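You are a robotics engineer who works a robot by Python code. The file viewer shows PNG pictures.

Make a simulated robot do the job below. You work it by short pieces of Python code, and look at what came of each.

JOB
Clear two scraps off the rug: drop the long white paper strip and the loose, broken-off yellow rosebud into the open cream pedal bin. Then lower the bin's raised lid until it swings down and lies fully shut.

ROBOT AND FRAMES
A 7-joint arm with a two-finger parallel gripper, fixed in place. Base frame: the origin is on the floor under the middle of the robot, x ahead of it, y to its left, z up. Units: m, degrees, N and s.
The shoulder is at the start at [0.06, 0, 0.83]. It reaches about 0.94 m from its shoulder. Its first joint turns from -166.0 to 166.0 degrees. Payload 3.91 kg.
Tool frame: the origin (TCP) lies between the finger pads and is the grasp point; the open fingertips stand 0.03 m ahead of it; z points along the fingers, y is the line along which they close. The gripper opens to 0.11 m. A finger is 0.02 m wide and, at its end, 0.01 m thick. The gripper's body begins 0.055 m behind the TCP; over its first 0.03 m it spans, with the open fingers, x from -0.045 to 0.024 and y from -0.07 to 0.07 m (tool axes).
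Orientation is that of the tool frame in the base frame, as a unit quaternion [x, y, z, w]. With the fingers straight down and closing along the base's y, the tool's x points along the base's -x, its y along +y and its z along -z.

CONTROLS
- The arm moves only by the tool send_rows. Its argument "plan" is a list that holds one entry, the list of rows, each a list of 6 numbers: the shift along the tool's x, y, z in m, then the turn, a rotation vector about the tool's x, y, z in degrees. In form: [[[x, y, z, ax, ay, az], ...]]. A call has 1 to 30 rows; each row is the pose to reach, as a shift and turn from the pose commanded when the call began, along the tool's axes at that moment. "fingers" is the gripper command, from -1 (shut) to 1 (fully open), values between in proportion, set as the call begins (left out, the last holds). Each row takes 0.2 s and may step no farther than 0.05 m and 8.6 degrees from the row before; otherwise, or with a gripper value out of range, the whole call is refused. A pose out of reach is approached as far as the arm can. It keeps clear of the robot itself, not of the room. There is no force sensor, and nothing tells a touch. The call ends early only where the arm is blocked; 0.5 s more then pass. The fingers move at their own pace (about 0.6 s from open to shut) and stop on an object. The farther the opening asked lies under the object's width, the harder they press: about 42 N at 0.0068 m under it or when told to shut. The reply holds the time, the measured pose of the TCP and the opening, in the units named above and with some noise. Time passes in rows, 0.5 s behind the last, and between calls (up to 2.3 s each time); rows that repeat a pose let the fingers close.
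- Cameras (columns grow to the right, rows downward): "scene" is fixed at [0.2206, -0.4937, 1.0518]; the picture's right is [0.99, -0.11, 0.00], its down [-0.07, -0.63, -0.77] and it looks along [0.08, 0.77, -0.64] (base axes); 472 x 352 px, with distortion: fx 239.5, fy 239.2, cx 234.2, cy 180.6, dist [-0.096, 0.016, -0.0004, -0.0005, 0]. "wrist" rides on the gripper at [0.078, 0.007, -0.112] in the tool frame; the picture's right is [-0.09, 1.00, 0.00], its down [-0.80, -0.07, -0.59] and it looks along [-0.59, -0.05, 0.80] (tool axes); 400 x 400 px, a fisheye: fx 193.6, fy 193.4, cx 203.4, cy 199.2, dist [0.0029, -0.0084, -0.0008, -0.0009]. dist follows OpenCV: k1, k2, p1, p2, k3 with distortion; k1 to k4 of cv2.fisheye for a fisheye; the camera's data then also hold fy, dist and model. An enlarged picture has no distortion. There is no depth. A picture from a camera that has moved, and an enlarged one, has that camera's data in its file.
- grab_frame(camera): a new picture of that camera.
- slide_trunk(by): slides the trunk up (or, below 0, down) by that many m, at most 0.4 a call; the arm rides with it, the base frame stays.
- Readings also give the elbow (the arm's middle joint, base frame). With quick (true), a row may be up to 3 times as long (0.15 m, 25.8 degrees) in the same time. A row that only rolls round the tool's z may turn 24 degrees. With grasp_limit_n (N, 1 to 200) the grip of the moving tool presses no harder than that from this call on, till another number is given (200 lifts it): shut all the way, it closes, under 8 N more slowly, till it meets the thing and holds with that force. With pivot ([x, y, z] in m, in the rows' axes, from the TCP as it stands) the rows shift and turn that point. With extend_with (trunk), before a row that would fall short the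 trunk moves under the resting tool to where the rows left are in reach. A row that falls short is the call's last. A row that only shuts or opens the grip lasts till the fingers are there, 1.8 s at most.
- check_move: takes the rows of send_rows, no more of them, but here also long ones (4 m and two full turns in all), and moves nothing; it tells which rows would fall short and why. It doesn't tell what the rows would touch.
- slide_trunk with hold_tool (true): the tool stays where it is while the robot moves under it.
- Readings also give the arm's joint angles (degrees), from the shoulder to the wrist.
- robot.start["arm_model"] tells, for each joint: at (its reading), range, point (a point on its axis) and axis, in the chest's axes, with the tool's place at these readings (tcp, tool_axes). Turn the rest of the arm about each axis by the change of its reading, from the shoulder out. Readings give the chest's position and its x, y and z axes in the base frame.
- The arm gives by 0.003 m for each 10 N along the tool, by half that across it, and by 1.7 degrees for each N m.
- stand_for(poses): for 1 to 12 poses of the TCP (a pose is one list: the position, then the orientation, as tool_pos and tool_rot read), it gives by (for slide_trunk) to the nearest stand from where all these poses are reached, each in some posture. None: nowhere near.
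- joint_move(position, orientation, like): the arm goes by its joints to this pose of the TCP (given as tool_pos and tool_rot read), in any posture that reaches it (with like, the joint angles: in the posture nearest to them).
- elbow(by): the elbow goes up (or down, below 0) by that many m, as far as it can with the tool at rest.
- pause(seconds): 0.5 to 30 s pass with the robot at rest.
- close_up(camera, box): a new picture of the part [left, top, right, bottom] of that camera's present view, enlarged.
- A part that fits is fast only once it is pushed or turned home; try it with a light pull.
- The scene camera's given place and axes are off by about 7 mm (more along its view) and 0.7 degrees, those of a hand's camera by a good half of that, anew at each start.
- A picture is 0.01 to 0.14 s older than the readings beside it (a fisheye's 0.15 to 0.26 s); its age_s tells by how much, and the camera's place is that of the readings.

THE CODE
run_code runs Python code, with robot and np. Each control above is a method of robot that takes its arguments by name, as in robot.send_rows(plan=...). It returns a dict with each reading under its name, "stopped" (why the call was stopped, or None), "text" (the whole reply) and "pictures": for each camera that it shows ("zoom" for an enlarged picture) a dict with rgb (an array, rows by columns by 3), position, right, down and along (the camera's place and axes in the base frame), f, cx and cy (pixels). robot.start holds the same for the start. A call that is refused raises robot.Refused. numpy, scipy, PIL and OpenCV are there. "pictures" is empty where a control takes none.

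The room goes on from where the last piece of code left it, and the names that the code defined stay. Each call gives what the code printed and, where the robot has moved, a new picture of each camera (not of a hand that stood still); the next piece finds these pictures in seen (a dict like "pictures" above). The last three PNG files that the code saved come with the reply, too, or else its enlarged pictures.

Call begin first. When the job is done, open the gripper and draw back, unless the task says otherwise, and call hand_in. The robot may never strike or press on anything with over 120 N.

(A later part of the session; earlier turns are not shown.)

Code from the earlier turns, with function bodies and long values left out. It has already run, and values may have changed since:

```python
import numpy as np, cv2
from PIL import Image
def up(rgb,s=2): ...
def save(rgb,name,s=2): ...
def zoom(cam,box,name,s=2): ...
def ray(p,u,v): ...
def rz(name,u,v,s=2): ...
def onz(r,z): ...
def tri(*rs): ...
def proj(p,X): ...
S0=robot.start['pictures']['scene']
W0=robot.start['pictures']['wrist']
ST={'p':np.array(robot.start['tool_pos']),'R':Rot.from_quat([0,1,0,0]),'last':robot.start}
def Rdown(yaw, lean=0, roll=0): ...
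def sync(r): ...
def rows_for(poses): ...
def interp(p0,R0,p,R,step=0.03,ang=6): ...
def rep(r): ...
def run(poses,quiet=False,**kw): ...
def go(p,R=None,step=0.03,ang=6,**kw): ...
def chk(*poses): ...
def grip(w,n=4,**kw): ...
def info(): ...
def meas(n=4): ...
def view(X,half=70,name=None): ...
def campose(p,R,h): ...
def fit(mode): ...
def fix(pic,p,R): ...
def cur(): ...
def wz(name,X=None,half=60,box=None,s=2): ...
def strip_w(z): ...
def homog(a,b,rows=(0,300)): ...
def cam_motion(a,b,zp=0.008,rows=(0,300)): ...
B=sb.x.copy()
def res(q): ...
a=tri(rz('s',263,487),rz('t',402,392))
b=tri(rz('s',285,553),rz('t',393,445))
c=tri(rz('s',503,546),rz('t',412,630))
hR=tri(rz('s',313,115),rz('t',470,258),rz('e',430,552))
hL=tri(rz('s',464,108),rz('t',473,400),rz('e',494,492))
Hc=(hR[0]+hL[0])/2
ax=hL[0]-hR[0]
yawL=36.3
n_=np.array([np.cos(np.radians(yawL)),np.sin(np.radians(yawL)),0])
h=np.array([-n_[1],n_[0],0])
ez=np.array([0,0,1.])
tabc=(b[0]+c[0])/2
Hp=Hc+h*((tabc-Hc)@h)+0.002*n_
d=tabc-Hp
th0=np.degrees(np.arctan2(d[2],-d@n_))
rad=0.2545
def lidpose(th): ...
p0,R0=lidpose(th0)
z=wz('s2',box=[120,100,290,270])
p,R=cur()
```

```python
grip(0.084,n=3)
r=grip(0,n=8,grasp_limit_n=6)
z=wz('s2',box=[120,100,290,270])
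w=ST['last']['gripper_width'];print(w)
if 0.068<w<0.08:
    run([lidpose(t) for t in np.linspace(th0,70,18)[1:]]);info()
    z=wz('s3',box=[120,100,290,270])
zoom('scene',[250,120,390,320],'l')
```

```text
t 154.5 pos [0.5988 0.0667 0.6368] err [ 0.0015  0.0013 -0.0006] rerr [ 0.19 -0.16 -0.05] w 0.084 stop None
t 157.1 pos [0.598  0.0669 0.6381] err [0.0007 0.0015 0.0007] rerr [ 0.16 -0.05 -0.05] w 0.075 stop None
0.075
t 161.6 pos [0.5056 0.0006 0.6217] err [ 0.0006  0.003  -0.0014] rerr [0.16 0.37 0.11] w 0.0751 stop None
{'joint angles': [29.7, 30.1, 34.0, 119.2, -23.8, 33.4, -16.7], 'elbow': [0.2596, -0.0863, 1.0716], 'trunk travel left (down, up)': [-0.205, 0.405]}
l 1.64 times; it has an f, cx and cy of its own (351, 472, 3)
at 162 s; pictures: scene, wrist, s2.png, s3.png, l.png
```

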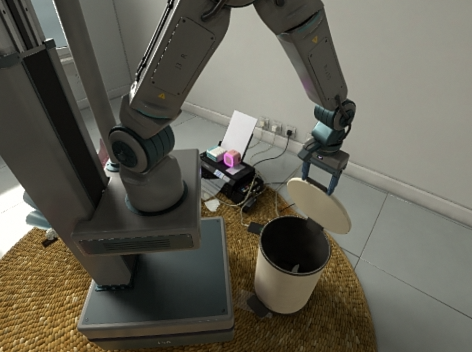

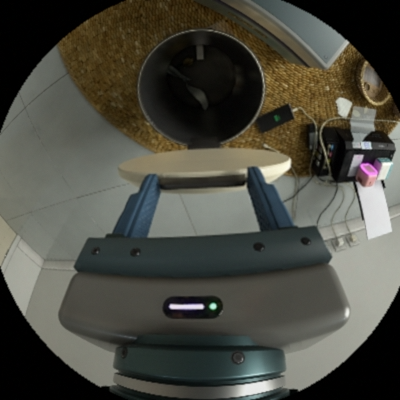

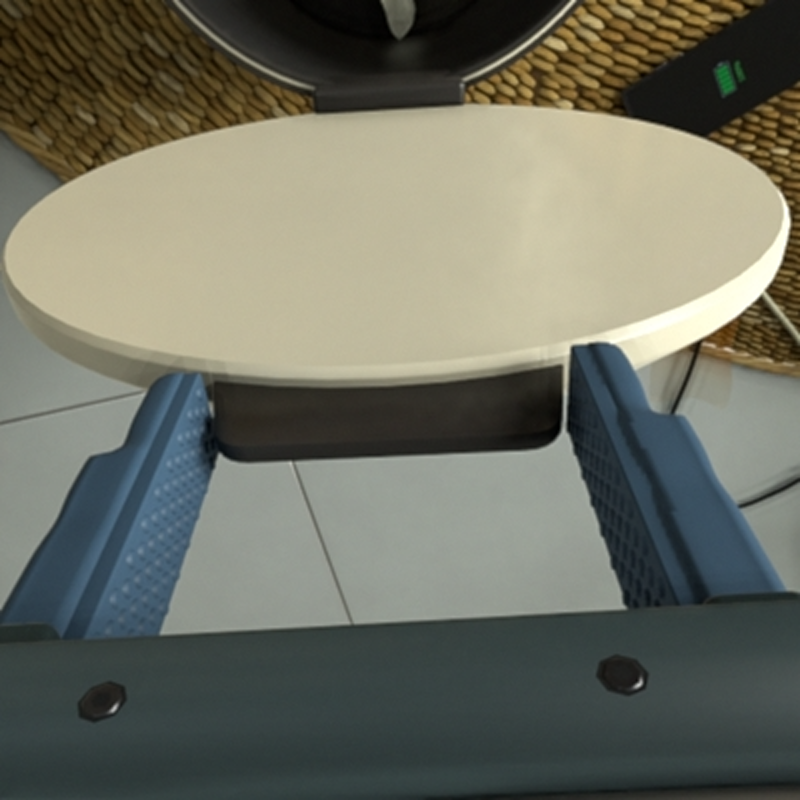

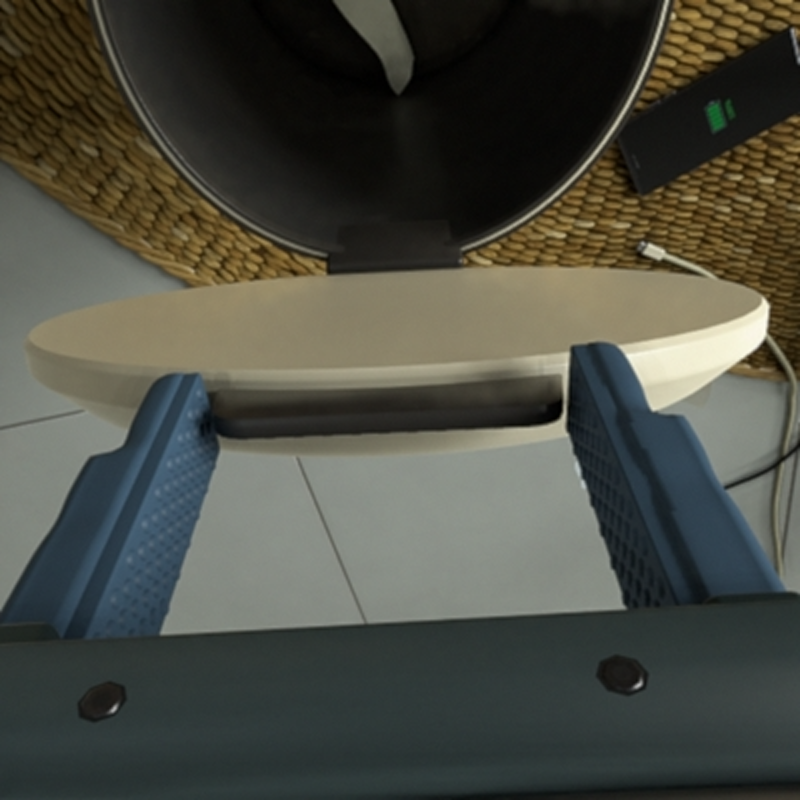

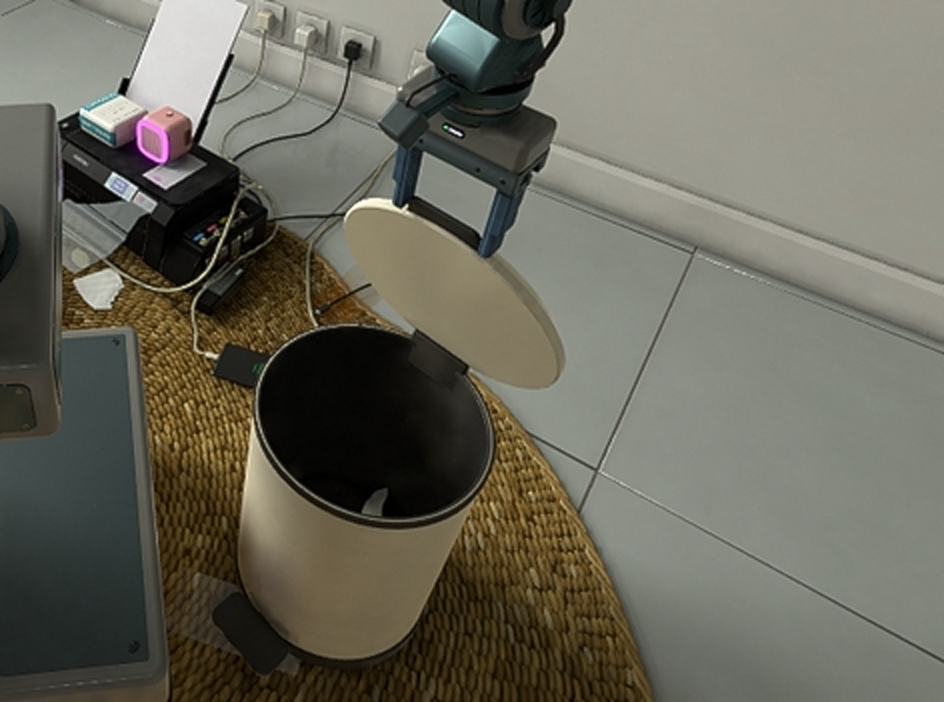

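```python
run([lidpose(t) for t in np.linspace(70,40,21)[1:]]);info()
z=wz('s3',box=[120,100,290,270])
zoom('scene',[180,120,370,320],'l')
```

```text
t 166.6 pos [ 0.4136 -0.0678  0.5464] err [-0.0012  0.0008 -0.0004] rerr [-0.04 -0.1   0.16] w 0.0338 stop None
{'joint angles': [41.8, 32.5, 26.9, 139.1, -30.4, 2.9, -26.0], 'elbow': [0.2469, -0.1444, 1.0612], 'trunk travel left (down, up)': [-0.205, 0.405]}
l 1.65 times; it has an f, cx and cy of its own (351, 472, 3)
at 168 s; pictures: scene, wrist, s3.png, l.png
```

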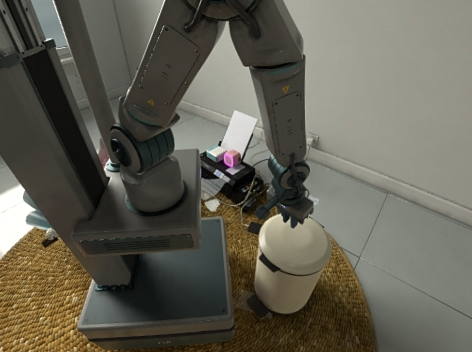

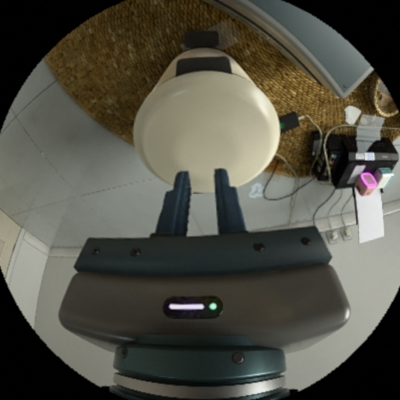

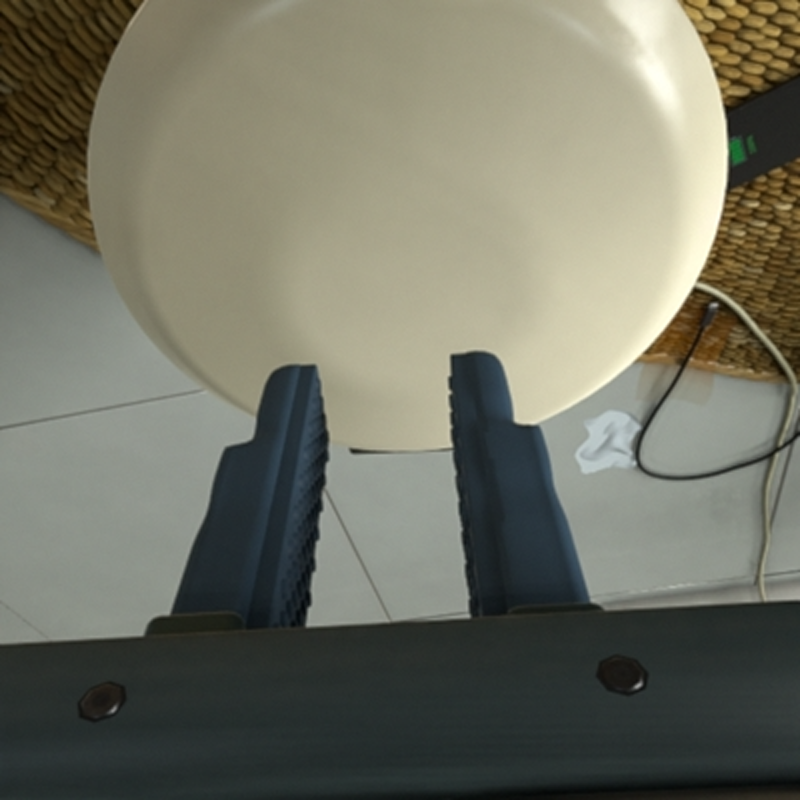

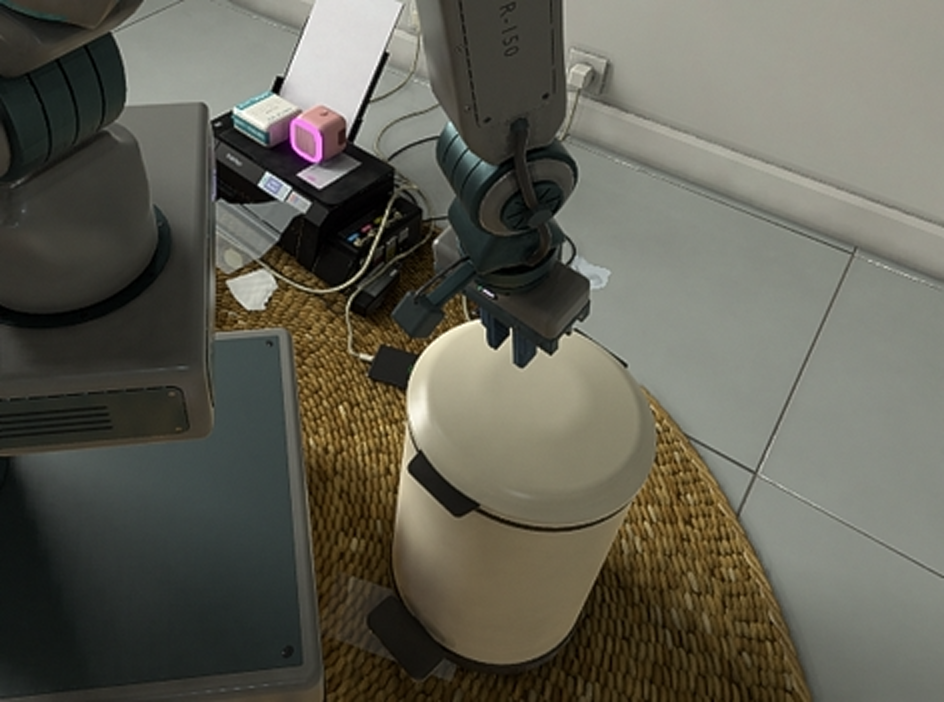

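```python
grip(0.11,n=4,grasp_limit_n=200)
z=wz('u',box=[140,15,270,145])
zoom('scene',[250,225,340,320],'l')
go([0.45,-0.03,0.70],Rdown(20,0),step=0.025)
go([0.4985,0.0754,0.80],Rdown(0,0),step=0.025)
R=ST['R'];r=robot.slide_trunk(by=0.07);sync(r);ST['R']=R
robot.pause(seconds=2)
S1=robot.grab_frame(camera='scene')['pictures']['scene'];W1=robot.grab_frame(camera='wrist')['pictures']['wrist']
Image.fromarray(np.vstack([np.hstack([up(S0['rgb'][100:340,170:370],3),up(S1['rgb'][100:340,170:370],3)]),np.hstack([up(W0['rgb'][0:130,120:320],3),up(W1['rgb'][0:130,120:320],3)])])).save('cmp.png')
```

```text
t 169.8 pos [ 0.4138 -0.0677  0.5463] err [-0.001   0.0009 -0.0005] rerr [-0.04 -0.1   0.16] w 0.11 stop None
l 3.42 times; it has an f, cx and cy of its own (351, 472, 3)
t 172.2 pos [ 0.4499 -0.0284  0.6993] err [-0.0001  0.0016 -0.0007] rerr [-0.09 -0.13  0.28] w 0.11 stop None
t 174.1 pos [0.4987 0.0767 0.7988] err [ 0.0002  0.0013 -0.0012] rerr [-0.23  0.   -0.11] w 0.11 stop None
at 178 s; pictures: scene, wrist, u.png, l.png, cmp.png
```

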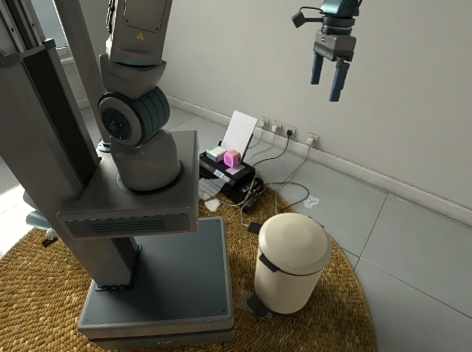

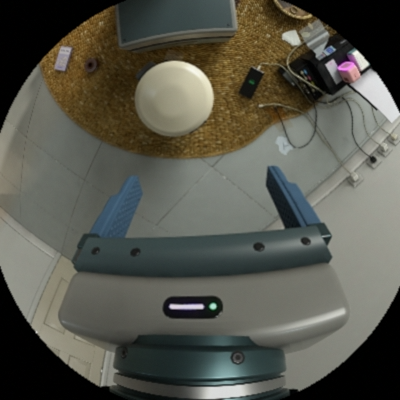

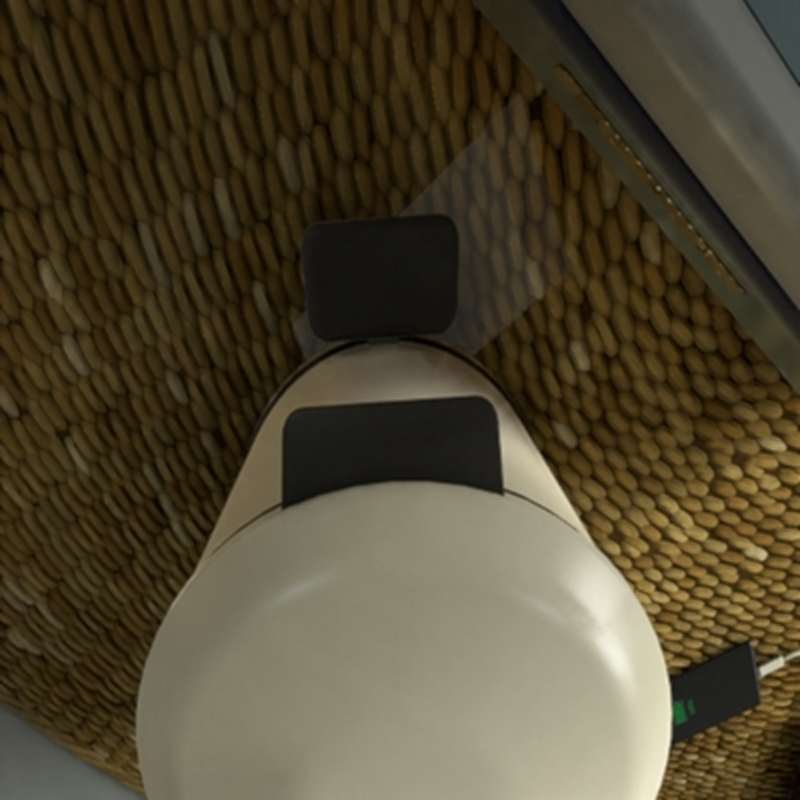

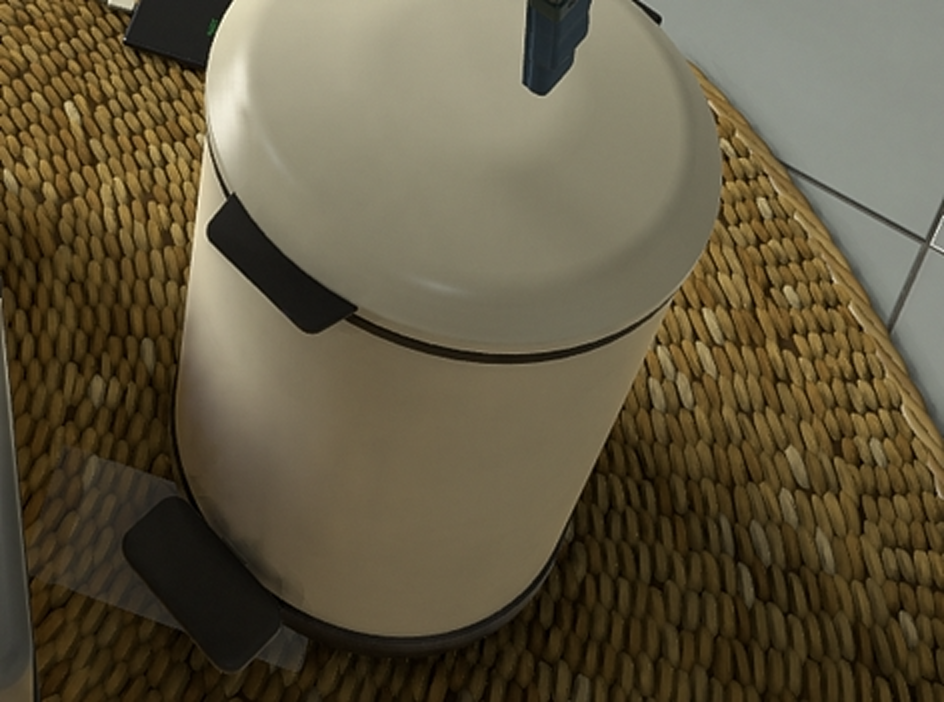

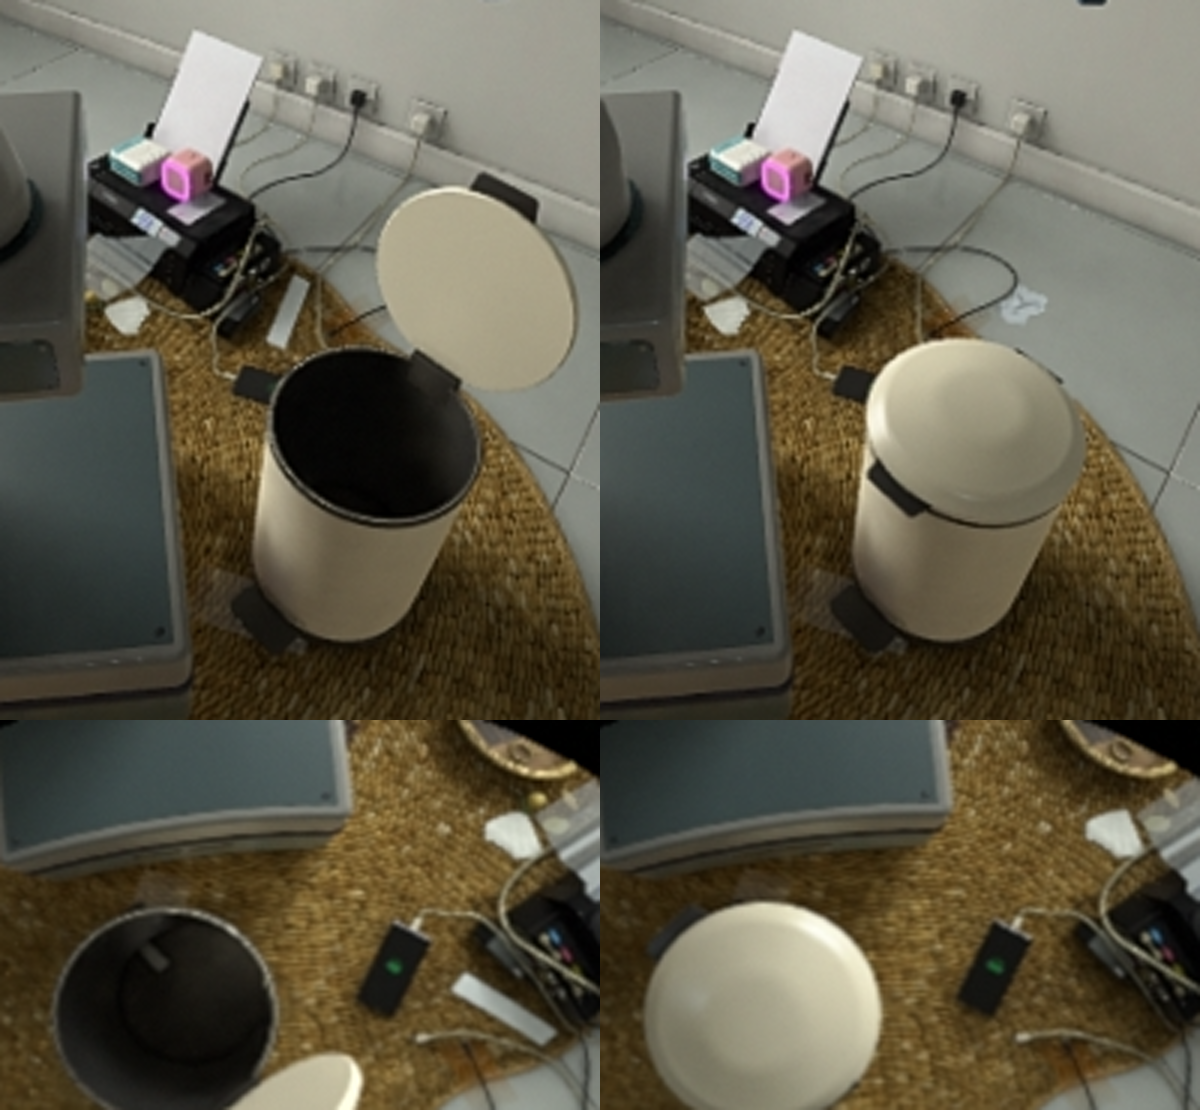

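```python
for ua,la in [((283,506),(357,309)),((503,493),(233,193))]:
    X,e=tri(rz('u',*ua),rz('l',*la));d=X-Hp;print(X,e,'angle',np.degrees(np.arctan2(d[2],-d@n_)))
for zz in (0.36,0.37,0.38): print(zz,np.linalg.norm(onz(rz('u',283,506),zz)-onz(rz('u',503,493),zz)),(onz(rz('u',283,506),zz)-Hp)@n_)
```

```text
[ 0.404  -0.1169  0.3619] [0.0049, 0.0049] angle 0.3280480988167262
[ 0.3583 -0.0586  0.3759] [0.004, 0.004] angle 3.6455379159165484
0.36 0.07671684274685177 -0.24222441222949864
0.37 0.07388969497088839 -0.2447532437562799
0.38 0.07106254719492502 -0.24728207528306123
at 178 s; pictures: none, as the robot has not moved
```

Request:
hand_in()

```text
Handed in.
```

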